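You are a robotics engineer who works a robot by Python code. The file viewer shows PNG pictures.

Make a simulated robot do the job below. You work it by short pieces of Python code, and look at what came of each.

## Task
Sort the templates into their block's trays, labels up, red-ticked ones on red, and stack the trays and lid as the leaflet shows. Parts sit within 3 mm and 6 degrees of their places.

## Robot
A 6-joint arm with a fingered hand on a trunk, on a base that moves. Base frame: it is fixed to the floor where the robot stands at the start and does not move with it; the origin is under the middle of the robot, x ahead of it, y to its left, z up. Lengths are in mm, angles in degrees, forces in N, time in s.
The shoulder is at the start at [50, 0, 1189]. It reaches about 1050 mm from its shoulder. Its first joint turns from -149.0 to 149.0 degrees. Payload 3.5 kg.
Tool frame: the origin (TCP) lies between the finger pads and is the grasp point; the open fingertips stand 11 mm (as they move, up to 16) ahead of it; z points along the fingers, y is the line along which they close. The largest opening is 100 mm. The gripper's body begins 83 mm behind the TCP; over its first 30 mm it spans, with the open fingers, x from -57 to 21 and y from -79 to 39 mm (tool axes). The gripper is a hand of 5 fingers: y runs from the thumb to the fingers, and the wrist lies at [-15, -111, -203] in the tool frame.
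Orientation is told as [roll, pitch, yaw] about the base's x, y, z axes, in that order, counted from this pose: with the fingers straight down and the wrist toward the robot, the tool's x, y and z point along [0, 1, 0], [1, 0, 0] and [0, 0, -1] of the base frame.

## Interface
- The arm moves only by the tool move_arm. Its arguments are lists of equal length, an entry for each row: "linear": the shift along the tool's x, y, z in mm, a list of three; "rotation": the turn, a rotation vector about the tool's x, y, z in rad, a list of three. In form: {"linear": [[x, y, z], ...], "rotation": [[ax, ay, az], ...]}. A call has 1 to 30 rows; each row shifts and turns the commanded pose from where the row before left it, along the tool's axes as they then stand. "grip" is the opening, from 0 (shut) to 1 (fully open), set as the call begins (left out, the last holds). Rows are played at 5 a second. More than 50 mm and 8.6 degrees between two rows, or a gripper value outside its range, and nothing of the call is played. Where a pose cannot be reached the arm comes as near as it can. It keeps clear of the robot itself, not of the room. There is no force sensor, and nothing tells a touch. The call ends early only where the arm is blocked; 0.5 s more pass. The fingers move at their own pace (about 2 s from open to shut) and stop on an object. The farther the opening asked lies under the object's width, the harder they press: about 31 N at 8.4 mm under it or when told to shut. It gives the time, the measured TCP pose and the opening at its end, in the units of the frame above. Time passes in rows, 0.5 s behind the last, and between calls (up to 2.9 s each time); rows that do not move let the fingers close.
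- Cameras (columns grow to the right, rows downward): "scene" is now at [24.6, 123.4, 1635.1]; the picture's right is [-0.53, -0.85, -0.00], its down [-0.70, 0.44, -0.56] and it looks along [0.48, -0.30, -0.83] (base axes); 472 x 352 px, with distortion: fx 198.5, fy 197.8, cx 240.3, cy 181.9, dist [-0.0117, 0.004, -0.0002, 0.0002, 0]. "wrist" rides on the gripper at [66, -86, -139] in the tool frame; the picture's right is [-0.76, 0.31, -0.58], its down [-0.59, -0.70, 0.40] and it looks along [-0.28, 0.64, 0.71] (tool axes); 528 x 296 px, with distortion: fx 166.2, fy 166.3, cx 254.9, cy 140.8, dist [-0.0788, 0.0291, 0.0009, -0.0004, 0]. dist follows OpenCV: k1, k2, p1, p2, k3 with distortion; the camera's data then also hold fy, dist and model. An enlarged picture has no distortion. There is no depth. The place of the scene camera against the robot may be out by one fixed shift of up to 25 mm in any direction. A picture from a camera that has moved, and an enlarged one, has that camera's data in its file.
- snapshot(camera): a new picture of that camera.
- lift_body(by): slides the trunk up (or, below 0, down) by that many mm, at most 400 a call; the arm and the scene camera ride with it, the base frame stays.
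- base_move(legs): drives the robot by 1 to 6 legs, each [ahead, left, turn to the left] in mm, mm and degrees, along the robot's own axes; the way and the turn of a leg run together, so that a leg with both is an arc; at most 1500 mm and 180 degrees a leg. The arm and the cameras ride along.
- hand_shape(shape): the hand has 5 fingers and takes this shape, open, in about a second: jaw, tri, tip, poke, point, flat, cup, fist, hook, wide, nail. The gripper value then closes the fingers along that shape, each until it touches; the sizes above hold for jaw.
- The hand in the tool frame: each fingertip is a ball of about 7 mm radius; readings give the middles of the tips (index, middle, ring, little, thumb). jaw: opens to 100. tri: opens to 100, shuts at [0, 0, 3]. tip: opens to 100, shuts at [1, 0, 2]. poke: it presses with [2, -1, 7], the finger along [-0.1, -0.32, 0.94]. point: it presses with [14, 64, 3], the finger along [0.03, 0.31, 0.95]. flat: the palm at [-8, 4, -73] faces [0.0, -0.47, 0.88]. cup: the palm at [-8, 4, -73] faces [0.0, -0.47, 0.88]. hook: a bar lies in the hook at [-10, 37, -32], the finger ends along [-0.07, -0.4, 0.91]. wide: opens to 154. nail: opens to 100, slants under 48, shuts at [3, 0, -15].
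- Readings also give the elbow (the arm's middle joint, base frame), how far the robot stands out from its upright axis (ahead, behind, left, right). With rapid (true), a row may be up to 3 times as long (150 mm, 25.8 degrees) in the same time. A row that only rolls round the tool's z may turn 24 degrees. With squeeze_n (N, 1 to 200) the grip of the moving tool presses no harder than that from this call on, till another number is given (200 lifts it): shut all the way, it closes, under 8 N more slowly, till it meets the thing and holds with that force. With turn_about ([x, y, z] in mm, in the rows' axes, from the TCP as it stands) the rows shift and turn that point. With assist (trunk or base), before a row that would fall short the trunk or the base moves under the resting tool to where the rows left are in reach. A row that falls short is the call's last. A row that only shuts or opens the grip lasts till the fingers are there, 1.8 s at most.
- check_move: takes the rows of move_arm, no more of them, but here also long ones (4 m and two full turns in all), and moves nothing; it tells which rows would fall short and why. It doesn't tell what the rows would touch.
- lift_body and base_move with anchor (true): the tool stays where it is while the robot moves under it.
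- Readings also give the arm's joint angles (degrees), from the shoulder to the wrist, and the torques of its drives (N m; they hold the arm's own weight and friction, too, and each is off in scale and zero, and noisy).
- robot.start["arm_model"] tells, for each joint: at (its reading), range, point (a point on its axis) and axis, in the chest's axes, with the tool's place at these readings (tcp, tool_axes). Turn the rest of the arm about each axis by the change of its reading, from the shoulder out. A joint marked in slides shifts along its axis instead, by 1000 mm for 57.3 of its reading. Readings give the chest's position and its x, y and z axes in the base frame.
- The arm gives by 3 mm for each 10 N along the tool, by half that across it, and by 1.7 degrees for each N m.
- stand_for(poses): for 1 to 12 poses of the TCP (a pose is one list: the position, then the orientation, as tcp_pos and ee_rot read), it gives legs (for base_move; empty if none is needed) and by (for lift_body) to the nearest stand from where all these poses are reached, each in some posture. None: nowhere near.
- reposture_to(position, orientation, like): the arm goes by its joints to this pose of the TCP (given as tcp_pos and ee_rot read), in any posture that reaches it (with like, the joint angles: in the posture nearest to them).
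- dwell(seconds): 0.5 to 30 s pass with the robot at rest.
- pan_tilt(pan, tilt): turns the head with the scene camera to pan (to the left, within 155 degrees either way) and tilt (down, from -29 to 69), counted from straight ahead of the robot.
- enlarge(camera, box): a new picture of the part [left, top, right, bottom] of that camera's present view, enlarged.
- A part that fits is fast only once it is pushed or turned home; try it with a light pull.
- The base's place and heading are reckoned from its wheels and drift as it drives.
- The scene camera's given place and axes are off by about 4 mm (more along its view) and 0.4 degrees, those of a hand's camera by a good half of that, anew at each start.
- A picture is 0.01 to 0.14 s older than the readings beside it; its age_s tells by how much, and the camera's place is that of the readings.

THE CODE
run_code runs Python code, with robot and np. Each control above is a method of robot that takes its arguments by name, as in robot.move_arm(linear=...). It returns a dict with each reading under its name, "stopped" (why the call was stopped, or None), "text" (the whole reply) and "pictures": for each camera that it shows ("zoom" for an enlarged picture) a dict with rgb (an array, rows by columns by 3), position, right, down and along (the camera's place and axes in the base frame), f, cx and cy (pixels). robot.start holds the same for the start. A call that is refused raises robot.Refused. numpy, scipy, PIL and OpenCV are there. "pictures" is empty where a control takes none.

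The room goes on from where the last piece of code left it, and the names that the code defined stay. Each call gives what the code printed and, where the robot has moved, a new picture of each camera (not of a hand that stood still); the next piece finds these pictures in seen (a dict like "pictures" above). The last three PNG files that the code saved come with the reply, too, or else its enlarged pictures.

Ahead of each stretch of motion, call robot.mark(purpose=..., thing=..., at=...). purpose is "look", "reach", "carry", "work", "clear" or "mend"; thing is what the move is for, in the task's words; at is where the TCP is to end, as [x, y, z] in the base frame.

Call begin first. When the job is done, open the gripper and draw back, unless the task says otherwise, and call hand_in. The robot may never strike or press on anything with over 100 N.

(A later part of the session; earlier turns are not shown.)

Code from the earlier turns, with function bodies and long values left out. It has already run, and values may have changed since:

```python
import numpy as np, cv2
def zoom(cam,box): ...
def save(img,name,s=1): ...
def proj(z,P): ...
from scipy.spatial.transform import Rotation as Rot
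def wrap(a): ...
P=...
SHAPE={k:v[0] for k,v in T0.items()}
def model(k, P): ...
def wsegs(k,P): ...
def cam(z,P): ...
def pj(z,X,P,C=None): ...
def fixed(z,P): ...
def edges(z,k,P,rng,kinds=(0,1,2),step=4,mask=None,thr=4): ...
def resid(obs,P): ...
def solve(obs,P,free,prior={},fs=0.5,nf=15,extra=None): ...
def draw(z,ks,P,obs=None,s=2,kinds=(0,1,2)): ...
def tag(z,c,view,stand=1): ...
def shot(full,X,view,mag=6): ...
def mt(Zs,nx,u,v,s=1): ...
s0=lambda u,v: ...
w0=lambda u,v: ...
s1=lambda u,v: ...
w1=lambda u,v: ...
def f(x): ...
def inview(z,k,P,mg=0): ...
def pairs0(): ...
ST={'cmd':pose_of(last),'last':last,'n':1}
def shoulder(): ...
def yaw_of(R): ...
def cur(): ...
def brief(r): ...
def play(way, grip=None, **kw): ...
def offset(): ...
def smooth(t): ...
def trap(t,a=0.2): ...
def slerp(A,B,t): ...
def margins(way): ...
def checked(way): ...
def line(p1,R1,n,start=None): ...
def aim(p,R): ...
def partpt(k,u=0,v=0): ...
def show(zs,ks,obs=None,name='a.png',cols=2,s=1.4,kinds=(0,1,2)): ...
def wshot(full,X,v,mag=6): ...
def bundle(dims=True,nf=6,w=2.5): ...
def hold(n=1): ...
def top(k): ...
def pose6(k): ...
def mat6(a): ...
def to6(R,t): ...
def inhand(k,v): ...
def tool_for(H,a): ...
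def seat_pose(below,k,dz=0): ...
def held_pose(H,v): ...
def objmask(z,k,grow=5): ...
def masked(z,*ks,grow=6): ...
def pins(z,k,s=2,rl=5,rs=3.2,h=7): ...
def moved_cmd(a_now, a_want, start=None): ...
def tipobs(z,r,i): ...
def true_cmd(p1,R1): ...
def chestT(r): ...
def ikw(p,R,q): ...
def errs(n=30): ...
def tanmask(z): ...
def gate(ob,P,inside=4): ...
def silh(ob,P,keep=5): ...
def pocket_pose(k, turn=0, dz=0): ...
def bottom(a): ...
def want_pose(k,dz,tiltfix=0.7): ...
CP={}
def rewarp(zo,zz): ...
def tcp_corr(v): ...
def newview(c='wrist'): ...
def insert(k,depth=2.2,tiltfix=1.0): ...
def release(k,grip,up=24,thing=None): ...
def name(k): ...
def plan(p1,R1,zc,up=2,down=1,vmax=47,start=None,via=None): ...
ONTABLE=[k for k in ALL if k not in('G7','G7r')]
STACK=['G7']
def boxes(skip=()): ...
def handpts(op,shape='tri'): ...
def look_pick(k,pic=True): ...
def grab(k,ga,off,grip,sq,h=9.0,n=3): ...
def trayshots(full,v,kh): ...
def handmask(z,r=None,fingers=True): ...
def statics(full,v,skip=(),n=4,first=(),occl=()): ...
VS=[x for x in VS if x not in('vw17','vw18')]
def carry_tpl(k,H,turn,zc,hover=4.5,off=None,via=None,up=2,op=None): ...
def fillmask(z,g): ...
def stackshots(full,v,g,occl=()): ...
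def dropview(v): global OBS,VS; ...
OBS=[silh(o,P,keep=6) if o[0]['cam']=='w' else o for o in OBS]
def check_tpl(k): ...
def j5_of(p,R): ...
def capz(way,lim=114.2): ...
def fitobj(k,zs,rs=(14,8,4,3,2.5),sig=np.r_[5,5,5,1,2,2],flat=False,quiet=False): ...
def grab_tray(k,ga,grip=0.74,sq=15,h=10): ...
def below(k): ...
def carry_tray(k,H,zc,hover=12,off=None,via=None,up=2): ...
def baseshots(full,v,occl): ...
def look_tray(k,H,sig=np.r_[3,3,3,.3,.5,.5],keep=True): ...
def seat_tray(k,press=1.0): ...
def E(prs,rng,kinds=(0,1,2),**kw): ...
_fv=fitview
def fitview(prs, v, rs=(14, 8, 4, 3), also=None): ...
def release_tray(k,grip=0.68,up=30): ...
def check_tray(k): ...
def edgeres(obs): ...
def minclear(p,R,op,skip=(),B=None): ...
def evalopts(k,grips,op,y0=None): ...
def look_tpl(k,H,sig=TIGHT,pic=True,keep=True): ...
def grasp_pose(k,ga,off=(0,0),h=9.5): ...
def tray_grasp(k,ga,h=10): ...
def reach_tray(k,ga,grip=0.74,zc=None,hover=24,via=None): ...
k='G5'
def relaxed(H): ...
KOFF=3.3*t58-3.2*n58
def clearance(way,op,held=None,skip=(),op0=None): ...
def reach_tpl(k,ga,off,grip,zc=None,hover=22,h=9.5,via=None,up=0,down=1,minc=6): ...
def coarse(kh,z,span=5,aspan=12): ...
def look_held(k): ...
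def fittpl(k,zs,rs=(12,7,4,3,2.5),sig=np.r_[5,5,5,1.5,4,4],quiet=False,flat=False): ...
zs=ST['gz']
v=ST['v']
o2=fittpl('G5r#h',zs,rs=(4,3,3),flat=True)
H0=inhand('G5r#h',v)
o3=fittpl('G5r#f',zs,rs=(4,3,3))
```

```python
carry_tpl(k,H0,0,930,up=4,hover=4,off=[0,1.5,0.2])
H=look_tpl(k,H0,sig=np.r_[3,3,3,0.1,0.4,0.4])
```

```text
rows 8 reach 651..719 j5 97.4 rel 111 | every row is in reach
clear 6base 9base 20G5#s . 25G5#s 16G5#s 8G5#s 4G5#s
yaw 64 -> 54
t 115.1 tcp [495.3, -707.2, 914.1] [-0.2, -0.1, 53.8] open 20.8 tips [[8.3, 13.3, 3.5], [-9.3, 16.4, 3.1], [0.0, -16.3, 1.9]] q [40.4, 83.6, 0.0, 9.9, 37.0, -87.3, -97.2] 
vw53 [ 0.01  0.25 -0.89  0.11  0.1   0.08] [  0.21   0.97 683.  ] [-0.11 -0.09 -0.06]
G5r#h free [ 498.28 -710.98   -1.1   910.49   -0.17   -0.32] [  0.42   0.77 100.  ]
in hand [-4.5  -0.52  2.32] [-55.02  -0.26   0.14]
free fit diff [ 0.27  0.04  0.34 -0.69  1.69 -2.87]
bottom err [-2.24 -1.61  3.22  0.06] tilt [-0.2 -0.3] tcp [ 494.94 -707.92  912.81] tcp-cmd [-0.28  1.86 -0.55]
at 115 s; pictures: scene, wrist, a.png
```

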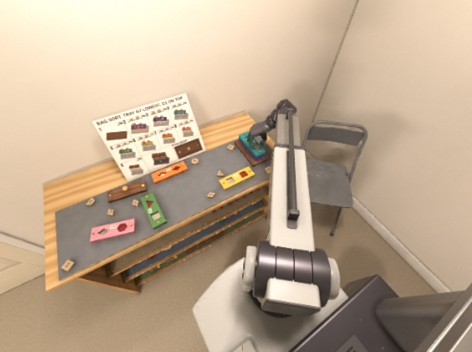

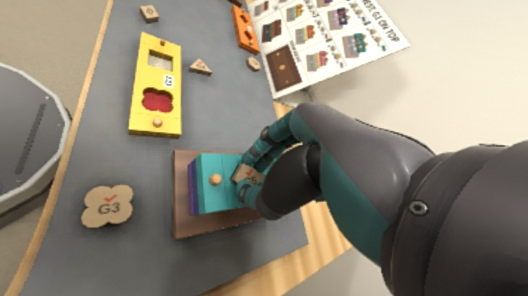

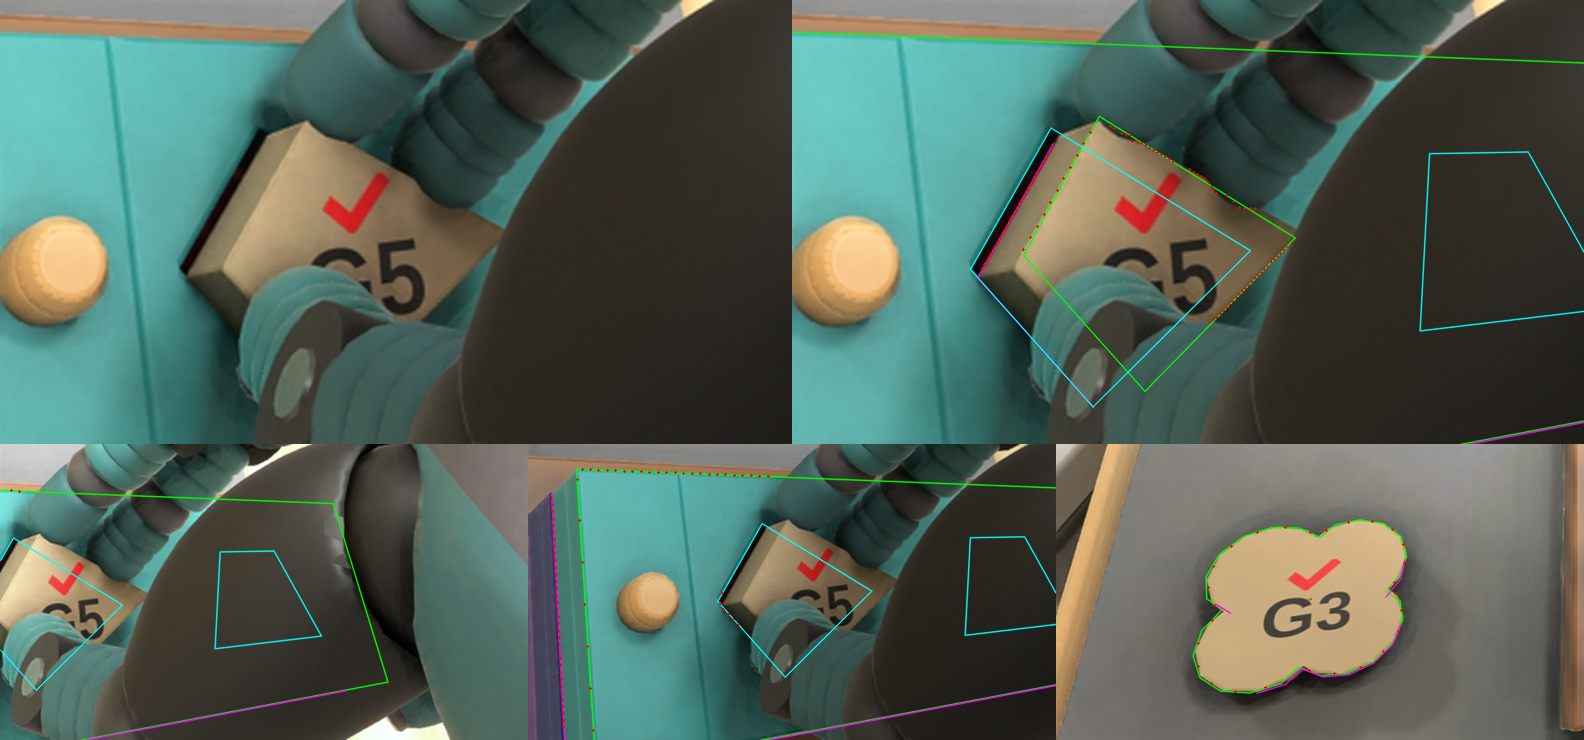

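```python
Hprev=H
H=look_tpl(k,H,sig=np.r_[3,3,3,2,3,3],keep=False)
fs_,vs_=newview('scene');zsn=shot(fs_,partpt('G5r#h'),vs_,6);tag(zsn,'s',vs_)
zb=tag(zoom('scene',[246,136,270,154]),'s',vs_)
save(np.hstack([cv2.resize(zb['rgb'],None,fx=1.6,fy=1.6,interpolation=cv2.INTER_CUBIC),draw(zb,['G5r#h','G5#s'],P,s=1.6)]),'b.png')
```

```text
vw54 [-0.01  0.25 -0.92  0.11  0.11  0.07] [  0.2    0.97 674.  ] [-0.04 -0.05 -0.04]
G5r#h free [ 498.32 -711.14    0.24  909.88    4.05   -5.46] [  0.11   0.92 111.  ]
in hand [-4.63 -0.6   2.9 ] [-53.36  -1.92  -6.3 ]
free fit diff [ 0.08 -0.1   0.37 -0.33  2.19 -1.47]
bottom err [-1.19 -0.94  2.68  1.45] tilt [ 4.  -5.5] tcp [ 494.92 -707.93  912.78] tcp-cmd [-0.31  1.85 -0.58]
at 115 s; pictures: a.png, b.png
```

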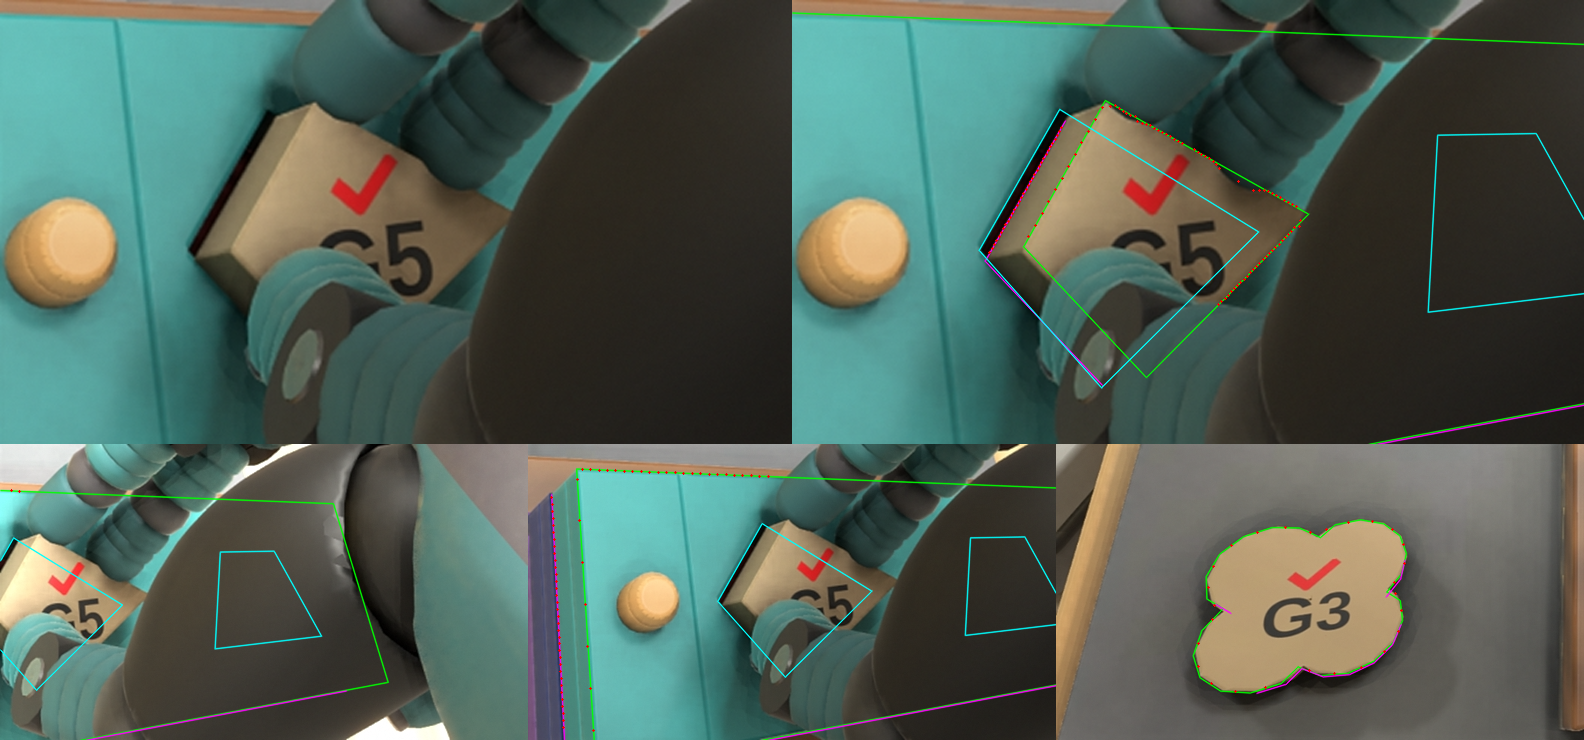

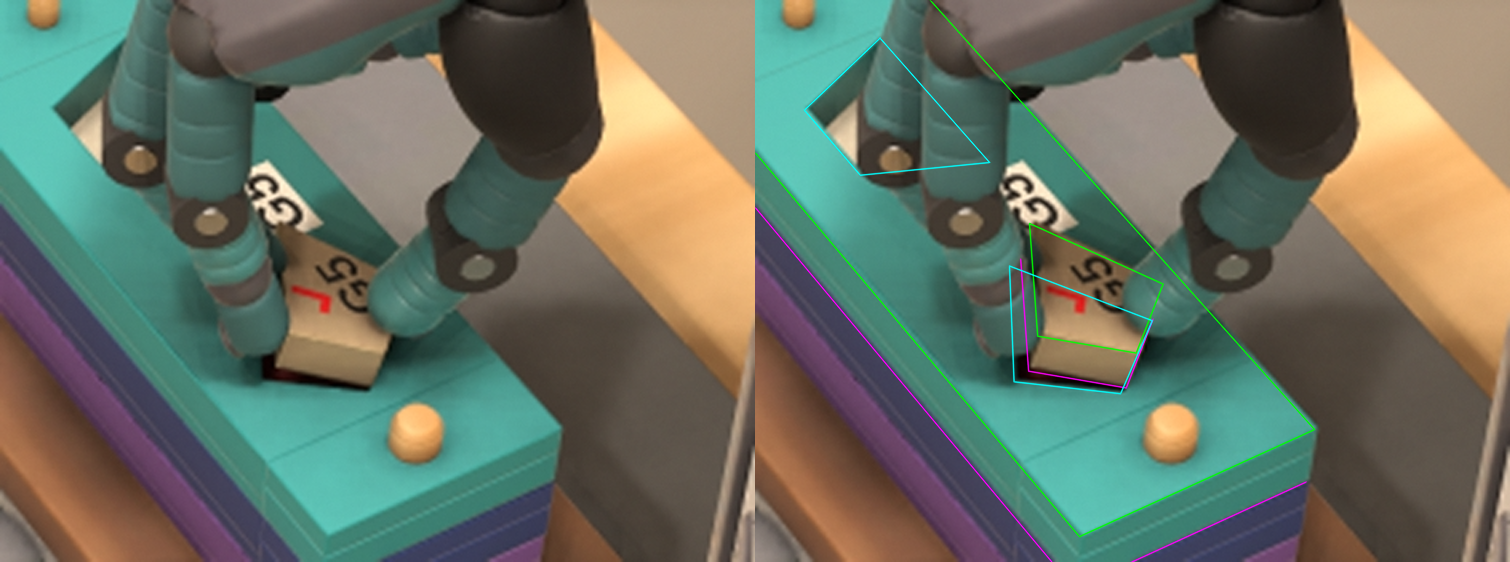

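```python
def scene_tpl(k,mag=9):
    fs_,vs_=newview('scene');g=k[:2]+'#s';kh=k+'#h'
    z=shot(fs_,partpt(kh)-[0,0,8],vs_,mag);z2=shot(fs_,partpt(g),vs_,6)
    p,R=tcp_corr(ST['v']);X,r=handpts(ST['last']['opening'])
    for zz in(z,z2):
        m=np.zeros(zz['rgb'].shape[:2],np.uint8);W=X@R.T+p;C=cam(zz,P)
        for a,b in((0,1),(1,2),(2,3),(3,5),(4,5),(5,7),(7,8),(11,12),(12,13),(13,4),(14,15),(15,16),(16,4),(5,6),(9,10)):
            for t in np.linspace(0,1,8):
                w=W[a]+(W[b]-W[a])*t;u=pj(zz,w,P,C);cv2.circle(m,(int(u[0]),int(u[1])),int((r[a]+(r[b]-r[a])*t+1)*zz['f']/np.linalg.norm(w-C[0])),1,-1)
        zz['mask']=m>0;zz['tmask']=m>0
    st=[(fillmask(masked(zz,kh,grow=3),g),g) for zz in(z,z2)]
    ob=_fv(st,vs_,rs=(5,3,2.5));return z,ob
zs_,obs_=scene_tpl(k)
zw=wshot(CP[ST['v']],partpt('G5r#h'),ST['v'],6);zw['tmask']=handmask(zw,fingers=False)
o2=fittpl('G5r#h',[zw,zs_,zs_],rs=(4,3,3),sig=np.r_[3,3,3,2,5,5]);H=inhand('G5r#h',ST['v'])
w=pocket_pose(k,0);ST['err']=np.r_[bottom(P['G5r#h'])-bottom(w),wrap(P['G5r#h'][2]-w[2])];print(ST['err'].round(2))
S,K=wsegs('G5r#h',P);print((S[K==1][:,0,2]-P['G5#s'][3]).round(1))
a=draw(zs_,['G5r#h','G5#s'],P,o2+obs_,s=4);c=a.shape;save(np.hstack([a[c[0]//2-350:c[0]//2+350,c[1]//2-350:c[1]//2+350],draw(zw,['G5r#h','G5#s'],P,o2,s=2.5)[20:720,250:1000]]),'a.png')
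```

```text
vs56 [ 0.21 -0.02 -0.15  0.02  0.01  0.01] [  0.11   0.97 155.  ] 
G5r#h free [ 498.17 -711.31    0.66  909.91    6.05   -6.79] [  0.22   0.91 182.  ]
in hand [-4.61 -0.83  2.87] [-52.75  -1.8   -8.7 ]
[-1.1  -0.74  2.77  1.86]
[5.1 3.6 0.4 0.3]
at 115 s; pictures: a.png
```

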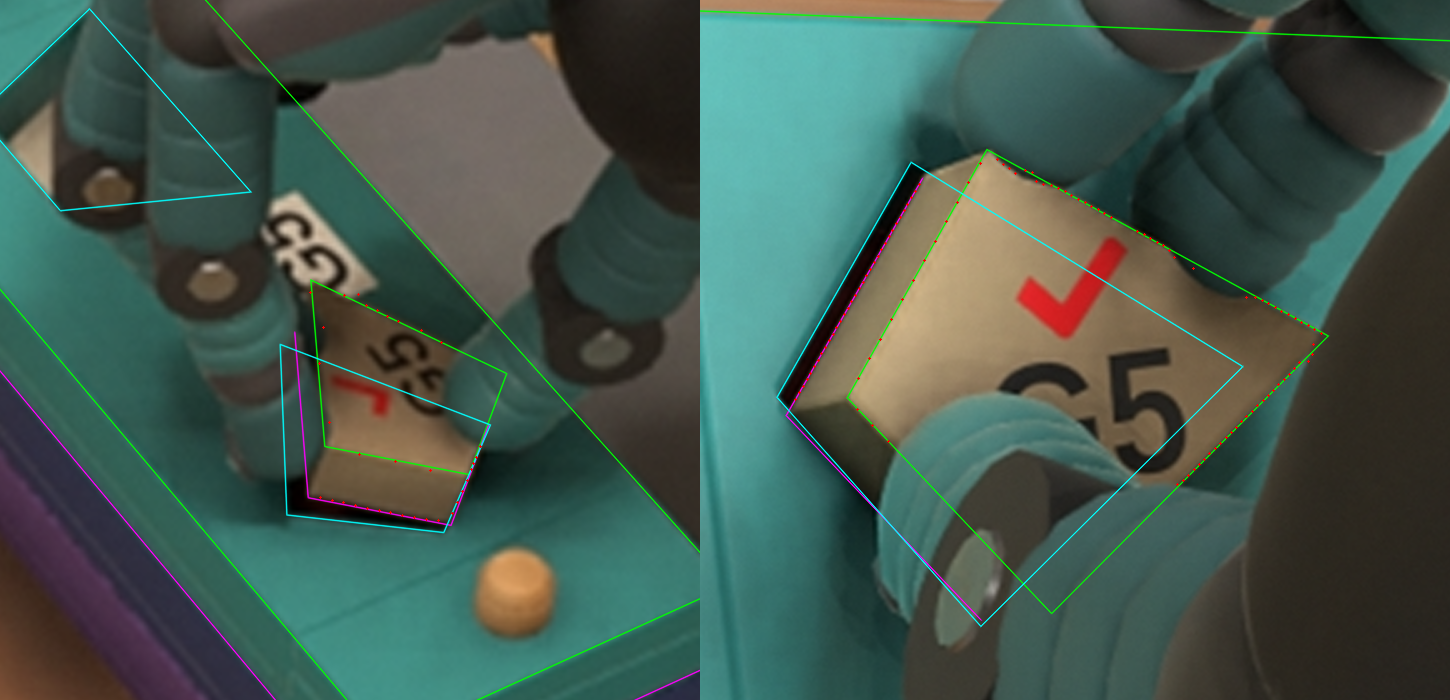

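```python
a=P['G5r#h'].copy();ty=tcp_corr(ST['v'])[1][:,1]
def shifted(a,d,dyaw):
    b0=bottom(a);Ro,t=mat6(a);Q=Rot.from_euler('z',dyaw,degrees=True).as_matrix();return to6(Q@Ro,b0+Q@(t-b0)+d)
d=np.r_[-ST['err'][:2]+0.35*ty[:2],0.4]
c1=moved_cmd(a,shifted(a,d,-ST['err'][3]*0.85));c2=(c1[0]+[0,0,-6.0],c1[1])
play([c1,c1]+line(*c2,2,start=c1))
H=look_tpl(k,H,sig=np.r_[3,3,3,2,3,3],keep=False)
zs_,obs_=scene_tpl(k);save(cv2.resize(zs_['rgb'][90:260,120:350],None,fx=4,fy=4,interpolation=cv2.INTER_CUBIC),'b.png')
S,K=wsegs('G5r#h',P);print((S[K==1][:,0,2]-P['G5#s'][3]).round(1))
```

```text
t 116.3 tcp [497.0, -705.9, 909.9] [-0.2, -0.3, 52.5] open 20.8 tips [[8.3, 13.3, 3.5], [-9.3, 16.4, 3.1], [0.0, -16.3, 1.9]] q [40.3, 83.2, 0.0, 9.7, 37.3, -86.0, -96.3] 
vw57 [ 0.79 -0.96 -1.05  0.04  0.06 -0.05] [  0.23   0.97 726.  ] [-0.08  0.11 -0.04]
G5r#h free [ 498.89 -710.31   -0.86  905.28    5.99   -7.6 ] [ 0.12  0.86 98.  ]
in hand [-4.6  -0.83  2.96] [-52.72  -2.15  -9.07]
free fit diff [ 0.19  0.05 -0.03 -0.24 -0.27 -0.2 ]
bottom err [-0.15  0.11 -1.85  0.38] tilt [ 6.  -7.6] tcp [ 495.74 -706.86  908.23] tcp-cmd [-0.86  1.78  0.47]
vs58 [ 0.19  0.01 -0.18  0.03  0.01 -0.  ] [  0.11   0.97 155.  ] 
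[ 0.7 -1.  -4.4 -4.4]
at 116 s; pictures: scene, wrist, a.png, b.png
```

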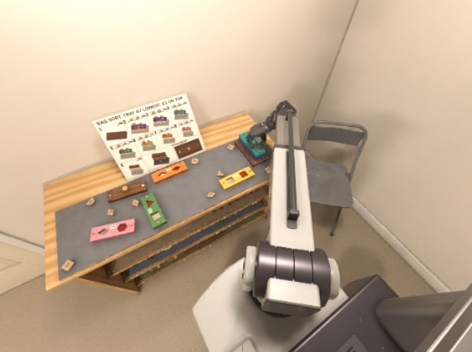

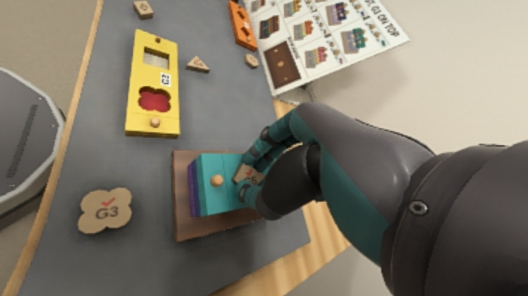

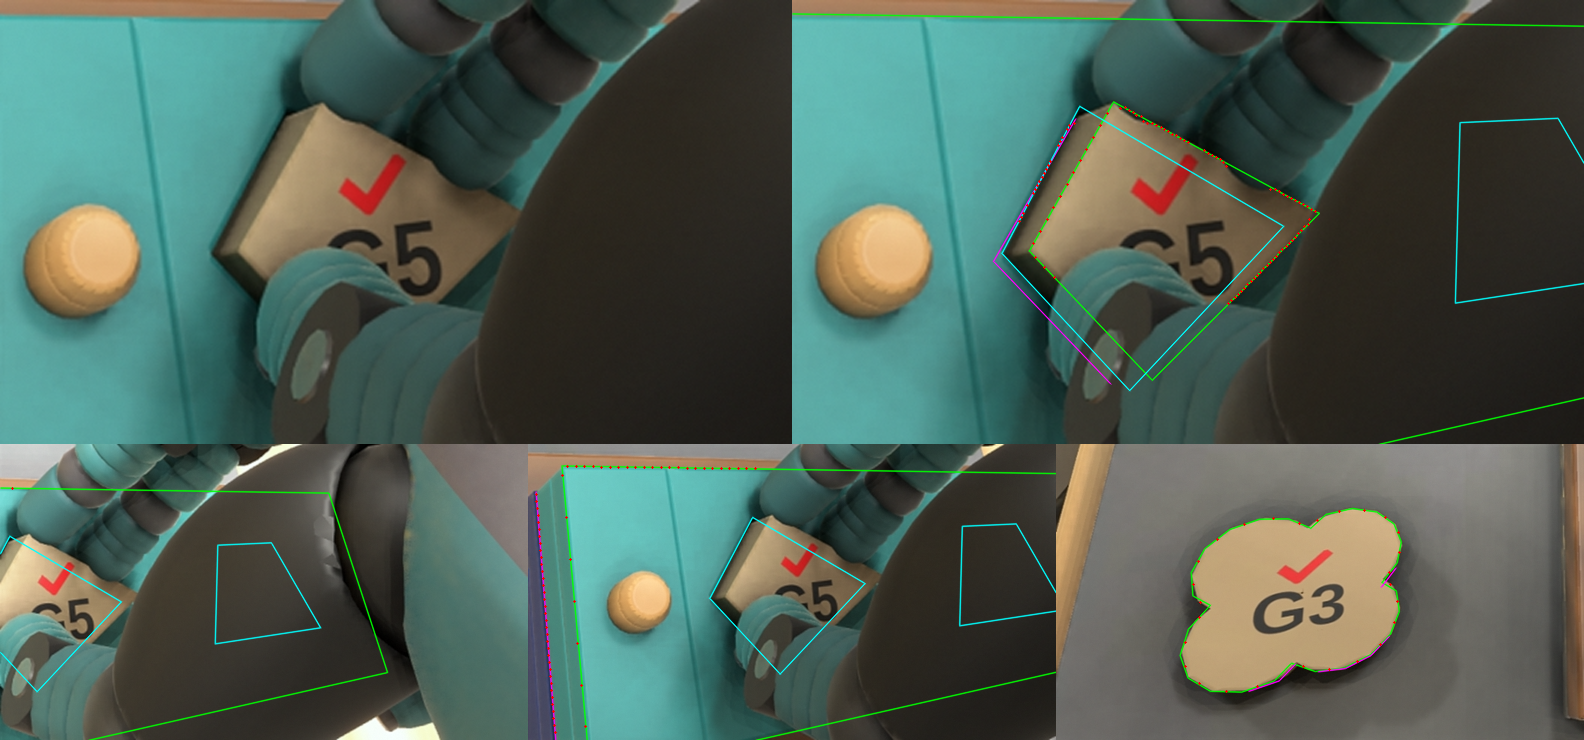

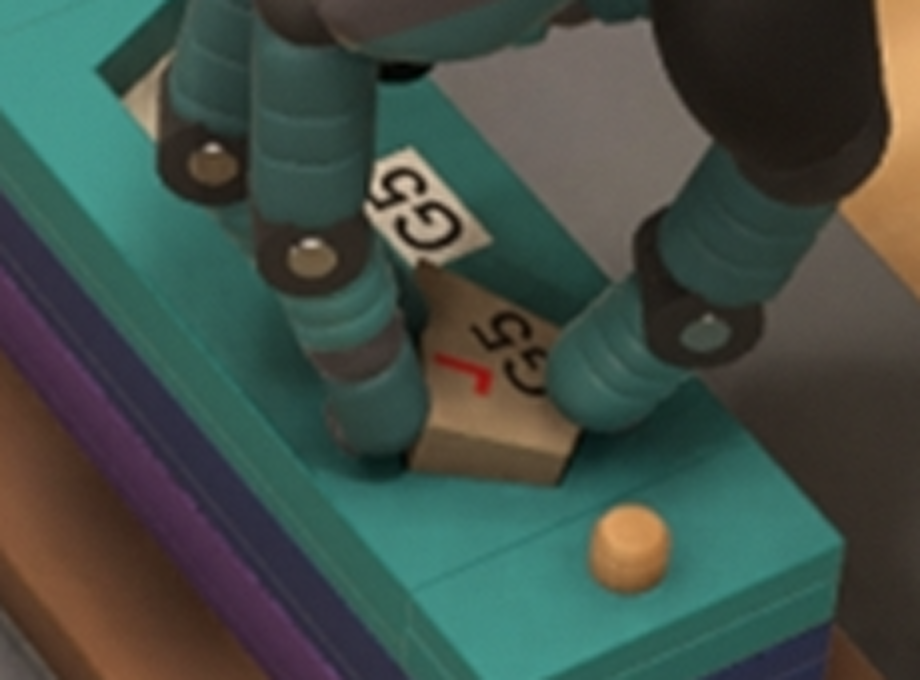

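```python
c,C=ST['cmd'];play([(c+[0,0,-1.6],C)])
release(k,0.34)
check_tpl(k)
evalopts('G5w',[(270,(0,0)),(90,(0,0))],34)
```

```text
t 116.8 tcp [496.2, -706.4, 907.1] [-0.2, -0.3, 52.5] open 20.8 tips [[8.3, 13.3, 3.5], [-9.3, 16.4, 3.1], [0.0, -16.3, 1.9]] q [40.3, 83.0, 0.0, 9.8, 37.3, -85.9, -96.3] 
t 118.6 tcp [496.7, -706.2, 930.5] [-0.2, -0.3, 52.5] open 36.2 tips [[9.2, 24.6, 3.8], [-9.1, 23.4, 3.5], [-0.3, -25.9, 2.7]] q [40.3, 85.1, 0.0, 9.6, 37.2, -87.5, -95.1] 
vw59 [ 0.74 -0.29 -0.31 -0.07 -0.03 -0.09] [  0.11   0.99 553.  ] [-0.03 -0.04  0.03]
G5w ga 270 yaw 39 rel 7 m 60 (38.0, 'lid') | turn 0 yaw -91 clr 27.0
  x 90 -141 -154 (37.7, 'lid')
at 119 s; pictures: scene, wrist, c.png
```

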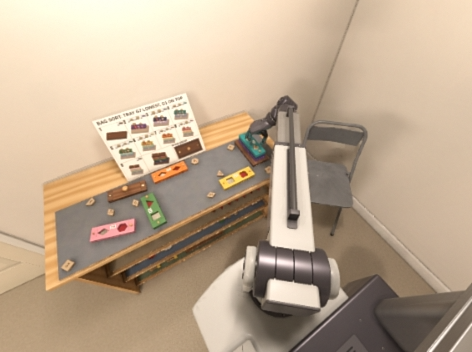

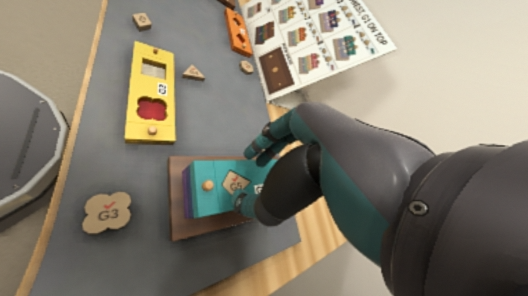

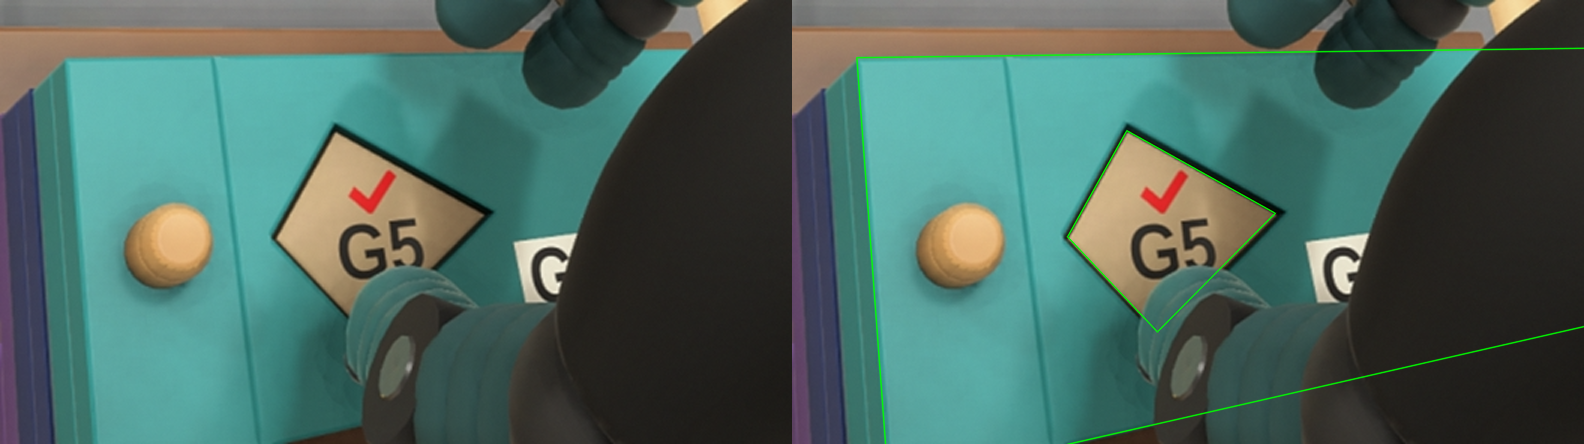

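```python
k='G5w';reach_tpl(k,270,(0,0),0.34,h=9)
H0=grab(k,270,(0,0),None,6,h=9.0)
```

```text
rows 21 reach 555..745 j5 87.2 rel 92 | every row is in reach
clear 23G5#spin 25G5#s . . . . . . . . . . . . . . . . . 25G5w 17G5w
t 123.8 tcp [653.3, 84.9, 864.5] [0.0, 0.1, 39.2] open 35.0 tips [[9.2, 24.6, 3.8], [-9.1, 23.4, 3.5], [0.0, -25.1, 2.6]] q [-31.6, 80.8, 0.0, 15.4, 6.6, -44.2, -10.7] 
vw60 [-1.51  0.53 -0.19 -0.    0.06  0.04] [  0.13   0.98 102.  ] 
G5w [651.98  83.81 129.14] moved [ 0.04 -0.01  0.  ] tcp-cmd [ 0.03  2.1  -0.1 ]
t 125.0 tcp [653.9, 83.5, 841.9] [0.0, 0.1, 39.2] open 35.0 tips [[9.2, 24.6, 3.8], [-9.1, 23.4, 3.5], [0.0, -25.1, 2.6]] q [-31.5, 79.1, 0.0, 15.6, 6.8, -42.6, -11.0] 
Traceback (most recent call last):
  File "code58", line 13, in fitview
    ob=_fv(prs,v,rs,also);ST['lo']=(ST['cmd'][0].copy(),tcp_corr(v)[0]-ST['cmd'][0]);return ob
  File "code50", line 9, in fitview
    r=solve(obs,P,fr if rng<=5 else [v],prior=pr,fs=max(0.5,rng/5))
  File "code16", line 109, in solve
    r,pr=fun(x)
         ~~~^^^
  File "code16", line 105, in fun
    Q=put(x);r=np.concatenate(resid(obs,Q))
               ~~~~~~~~~~~~~~^^^^^^^^^^^^^^
ValueError: need at least one array to concatenate
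at 125 s; pictures: scene, wrist, a.png
```

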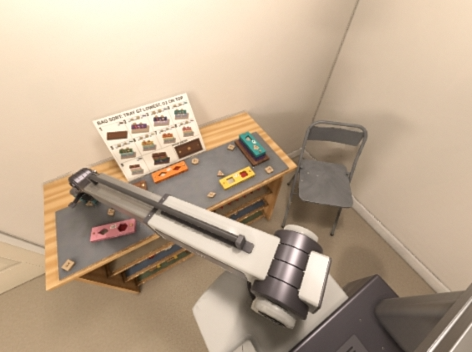

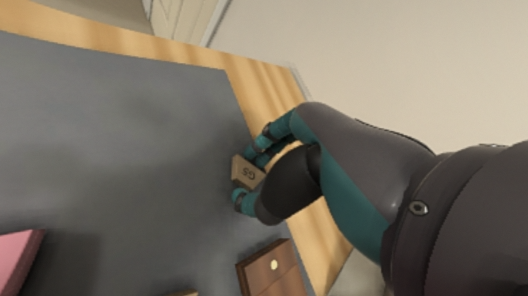

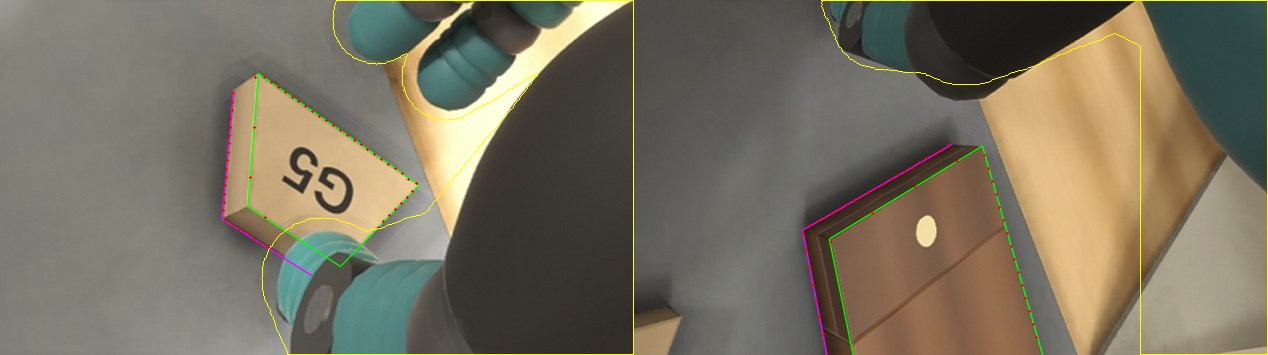

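```python
def statics(full,v,skip=(),n=4,first=(),occl=()):
    c=full['position'];cand=[];fm=handmask(full)
    for k in ONTABLE+[g+'#s' for g in STACK[-1:]]:
        if k in skip or k=='base' and STACK: continue
        for u,w_ in(((0,0),) if k in SHAPE else((-55,0),(-20,0),(50,0),(80,20),(80,-20),(-80,20),(-80,-20))):
            X=partpt(k,u,w_);uv,w=proj(full,X)
            if w>40 and 8<uv[0]<320 and 5<uv[1]<292 and (k in first or not fm[int(uv[1]),int(uv[0])]): cand.append((np.linalg.norm(X-c)-1000*(k in first)+120*(u==-20)+(250+1000*(k in first))*(abs(u)==80),k,X,w))
    cand.sort(key=lambda t:t[0]);out=[]
    for d,k,X,w in cand[:n]:
        m=int(np.clip(w/(32 if k in SHAPE else 45),2,6));z=wshot(full,X,v,m)
        oc=[o for o in list(occl)+[g+'#s' for g in STACK] if o!=k and partpt(o)[2]>X[2]-1 and proj(full,partpt(o))[1]>60]
        out.append((masked(z,*oc,grow=10) if oc else z,k))
    return out
def same_view(v,vprev):
    p0,R0_=tcp_corr(vprev);P[v]=np.zeros(6);p,R=tcp_corr(v);P[v][3:]=np.degrees(Rot.from_matrix(R0_@R.T).as_rotvec());P[v][:3]=p0-tcp_corr(v)[0]
def look_held(k):
    vp=ST['v'];full,v=newview();st=statics(full,v,skip=(k,),n=4,occl=(k,))
    if len(st)>=2: ob=fitview(st,v,rs=(10,5,3));print('vs before',(tcp_corr(v)[0]-tcp_corr(vp)[0]).round(2))
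    if len(st)<2 or np.abs(tcp_corr(v)[0]-tcp_corr(vp)[0]).max()<0.8: same_view(v,vp)
    kh=k+'#h';P[kh]=pose6(k)
    if k in SHAPE:
        zs=[wshot(full,partpt(kh),v,6)];zs[0]['tmask']=handmask(zs[0],fingers=False);coarse(kh,zs[0])
        o2=fittpl(kh,zs,rs=(5,4,3),flat=True);Hh=inhand(kh,v)
        P[k+'#f']=P[kh].copy();fittpl(k+'#f',zs,rs=(4,3))
        save(np.hstack([cv2.resize(zs[0]['rgb'],None,fx=1.5,fy=1.5,interpolation=cv2.INTER_CUBIC),draw(zs[0],[kh],P,o2,s=1.5)]),'a.png')
    else:
        zs=trayshots(full,v,kh);o2=fitobj(kh,zs,flat=True);Hh=inhand(kh,v);show(zs,[kh],o2,s=1.2)
        P[k+'#f']=P[kh].copy();fitobj(k+'#f',zs,rs=(4,3));ST['Hf']=inhand(k+'#f',v)
    ST['gz']=zs;print('moved',(P[kh]-pose6(k)).round(2),'tcp',tcp_corr(v)[0].round(2));return Hh
def preclose(k,tgt):
    full,v=newview();st=statics(full,v,n=5,first=(k,));fitview(st,v,rs=(10,5,3));e=tcp_corr(v)[0]-tgt;print('grasp err',e.round(2))
    assert np.abs(e[:2]).max()<2.5 and abs(e[2])<1.3
def grab(k,ga,off,grip,sq,h=9.0,n=3):
    tgt,Rg=grasp_pose(k,ga,off,h)
    play(line(*true_cmd(tgt,Rg),n),grip=grip);preclose(k,tgt)
    play(hold(1),grip=0,squeeze_n=sq);return look_held(k)
def grab_tray(k,ga,sq=15,h=10):
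    tgt,Rg=tray_grasp(k,ga,h)
    play(line(*true_cmd(tgt,Rg),3));preclose(k,tgt)
    play(hold(1),grip=0,squeeze_n=sq);return look_held(k)
preclose(k,grasp_pose(k,270,(0,0),9)[0])
play(hold(1),grip=0,squeeze_n=6);H0=look_held(k)
```

```text
vw62 [-0.24 -0.15  1.43 -0.05 -0.04  0.03] [  0.14   0.96 129.  ] 
grasp err [-0.53 -0.72 -0.23]
t 126.5 tcp [653.8, 83.5, 841.9] [0.0, 0.1, 39.2] open 20.0 tips [[9.6, 17.7, 3.3], [-7.4, 18.2, 4.2], [-0.1, -17.0, 3.2]] q [-31.5, 79.1, 0.0, 15.6, 6.8, -42.6, -11.0] 
vw63 [ 0.14 -0.22  1.27 -0.05 -0.05  0.01] [ 0.26  0.9  81.  ] 
vs before [ 0.3  -0.1  -0.15]
coarse [-0. -0.  1.]
G5w#h flat [652.11  83.75 129.93 840.54   0.     0.  ] [  0.25   0.87 149.  ]
in hand [0.1  0.42 1.51] [90.8  -0.08 -0.13]
G5w#f free [652.19  83.83 129.67 840.59  -0.84   1.04] [  0.14   0.91 148.  ]
moved [ 0.12 -0.06  0.79  0.    0.    0.  ] tcp [651.84  83.41 842.06]
at 127 s; pictures: scene, wrist, a.png
```

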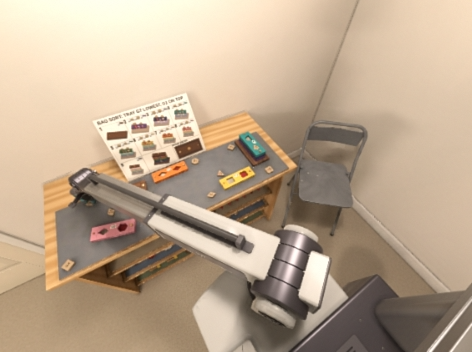

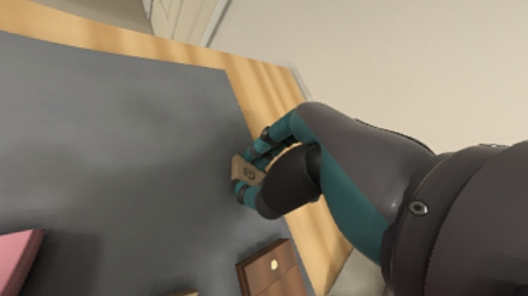

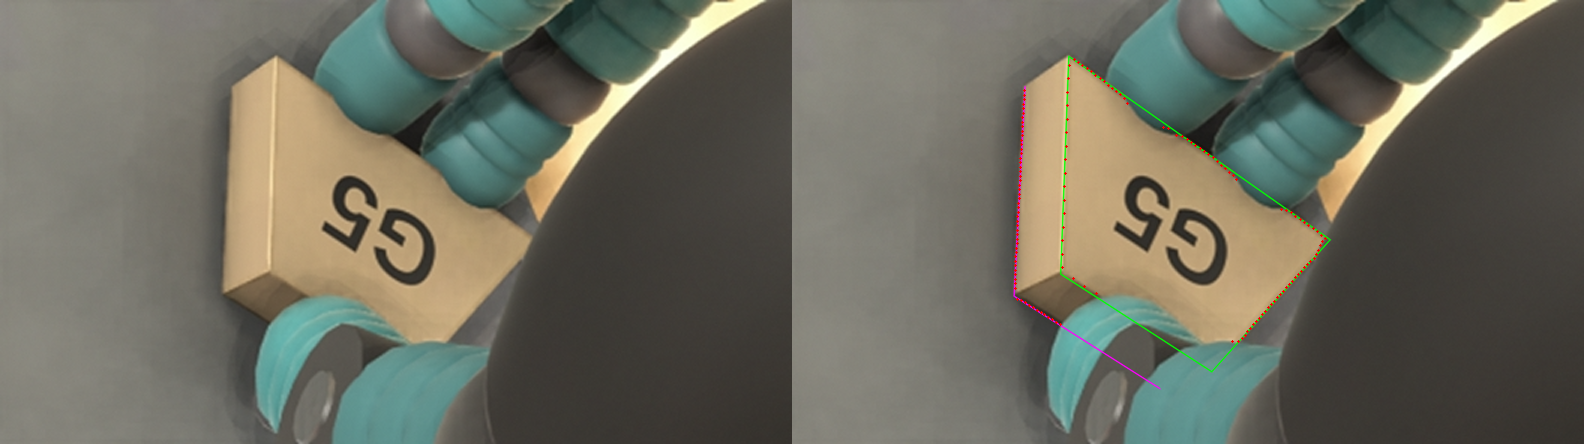

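```python
carry_tpl(k,H0,0,932,up=2,hover=4.2,off=[1.3,1.8,-0.2],via=[-30,0])
H=look_tpl(k,H0)
```

```text
rows 23 reach 536..746 j5 74.6 rel 72 | every row is in reach
clear . . . . . . . . . . . . . . . . . . . 23G5#s 16G5#spin 8G5#s 4G5#s
yaw 39 -> -92
t 132.1 tcp [571.5, -710.3, 914.5] [0.1, -0.2, -92.1] open 20.2 tips [[9.1, 17.4, 4.5], [-7.6, 17.1, 4.5], [0.7, -16.8, 3.4]] q [19.1, 83.7, 0.0, 9.9, -36.8, -74.8, 80.3] 
vw64 [ 0.42 -0.72 -0.03 -0.05 -0.07  0.04] [  0.18   0.93 613.  ] [ 0.32 -0.06  0.03]
G5w#h free [ 572.06 -710.87   -1.91  912.76   -0.33   -0.09] [  0.26   0.92 145.  ]
in hand [0.31 0.15 1.51] [90.21 -0.04 -0.1 ]
free fit diff [ 0.15 -0.02 -0.39  0.29  1.51  0.34]
bottom err [-0.91 -0.02  5.48 -0.73] tilt [-0.3 -0.1] tcp [ 571.75 -710.7   914.27] tcp-cmd [0.46 1.56 1.08]
at 132 s; pictures: scene, wrist, a.png
```

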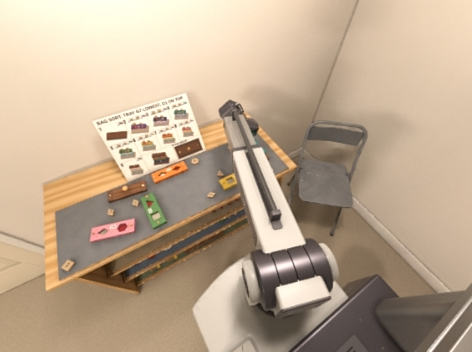

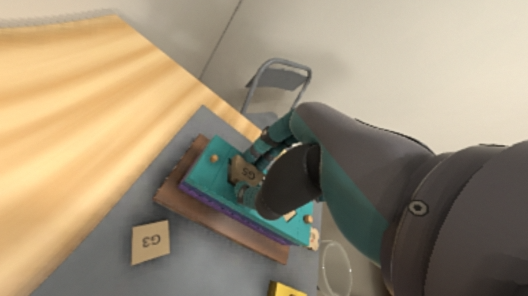

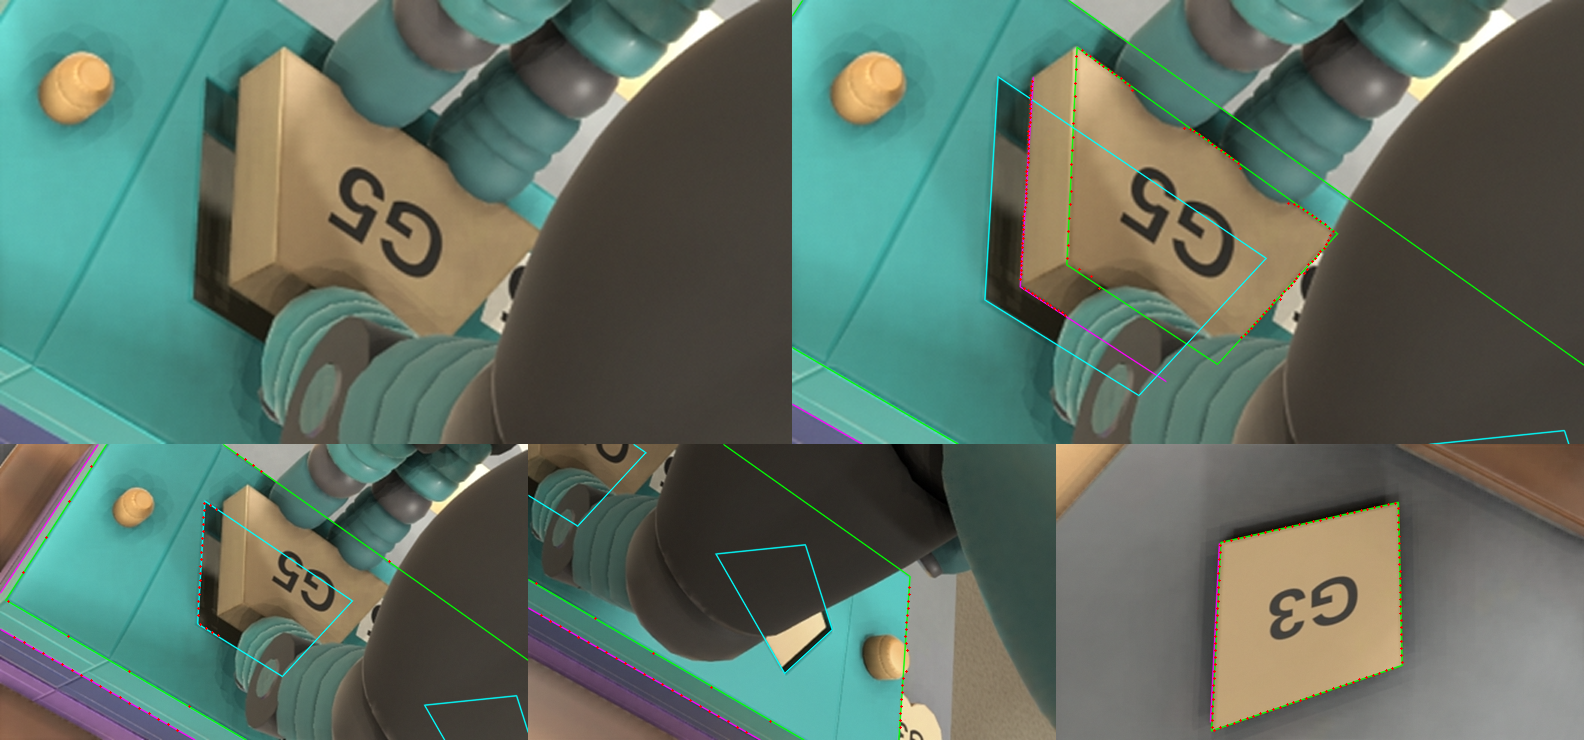

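```python
def finish_tpl(k,H,grip,depth=2.7):
    insert(k,depth)
    H2=look_tpl(k,H,keep=False)
    e=ST['err'];ok=e[2]<-0.9 and np.abs(e[:2]).max()<1.0 and abs(e[3])<2.5 and np.abs(H2[1]-H[1]).max()<0.9
    if not ok: print('NOT released');return H2
    release(k,grip);check_tpl(k);return H2
H=finish_tpl(k,H,0.34)
```

```text
t 133.3 tcp [573.1, -710.0, 908.2] [0.0, 0.4, -91.2] open 20.7 tips [[9.1, 17.4, 4.5], [-7.6, 17.1, 4.5], [0.7, -16.8, 3.4]] q [19.3, 83.2, 0.0, 10.0, -36.1, -73.8, 79.5] 
vw65 [-0.21  0.42 -0.59  0.02 -0.    0.01] [  0.18   0.95 506.  ] [-0.13 -0.08  0.  ]
G5w#h free [ 573.27 -710.57   -1.16  906.15    0.38    0.04] [  0.41   0.91 138.  ]
in hand [0.39 0.11 1.48] [90.01 -0.03 -0.09]
free fit diff [ 0.28  0.08 -0.45  0.62  1.99  0.54]
bottom err [ 0.4   0.49 -1.13  0.02] tilt [0.4 0. ] tcp [ 572.88 -710.47  907.63] tcp-cmd [0.66 1.85 2.62]
t 135.2 tcp [572.0, -710.2, 928.6] [0.0, 0.5, -91.2] open 33.5 tips [[9.5, 24.1, 4.2], [-7.9, 24.0, 4.6], [0.0, -26.5, 3.8]] q [19.3, 85.1, 0.0, 9.8, -35.8, -75.5, 78.3] 
vw66 [ 0.13  0.   -0.95  0.02 -0.02  0.06] [  0.13   0.98 494.  ] [0.1  0.03 0.04]
at 135 s; pictures: scene, wrist, a.png, c.png
```

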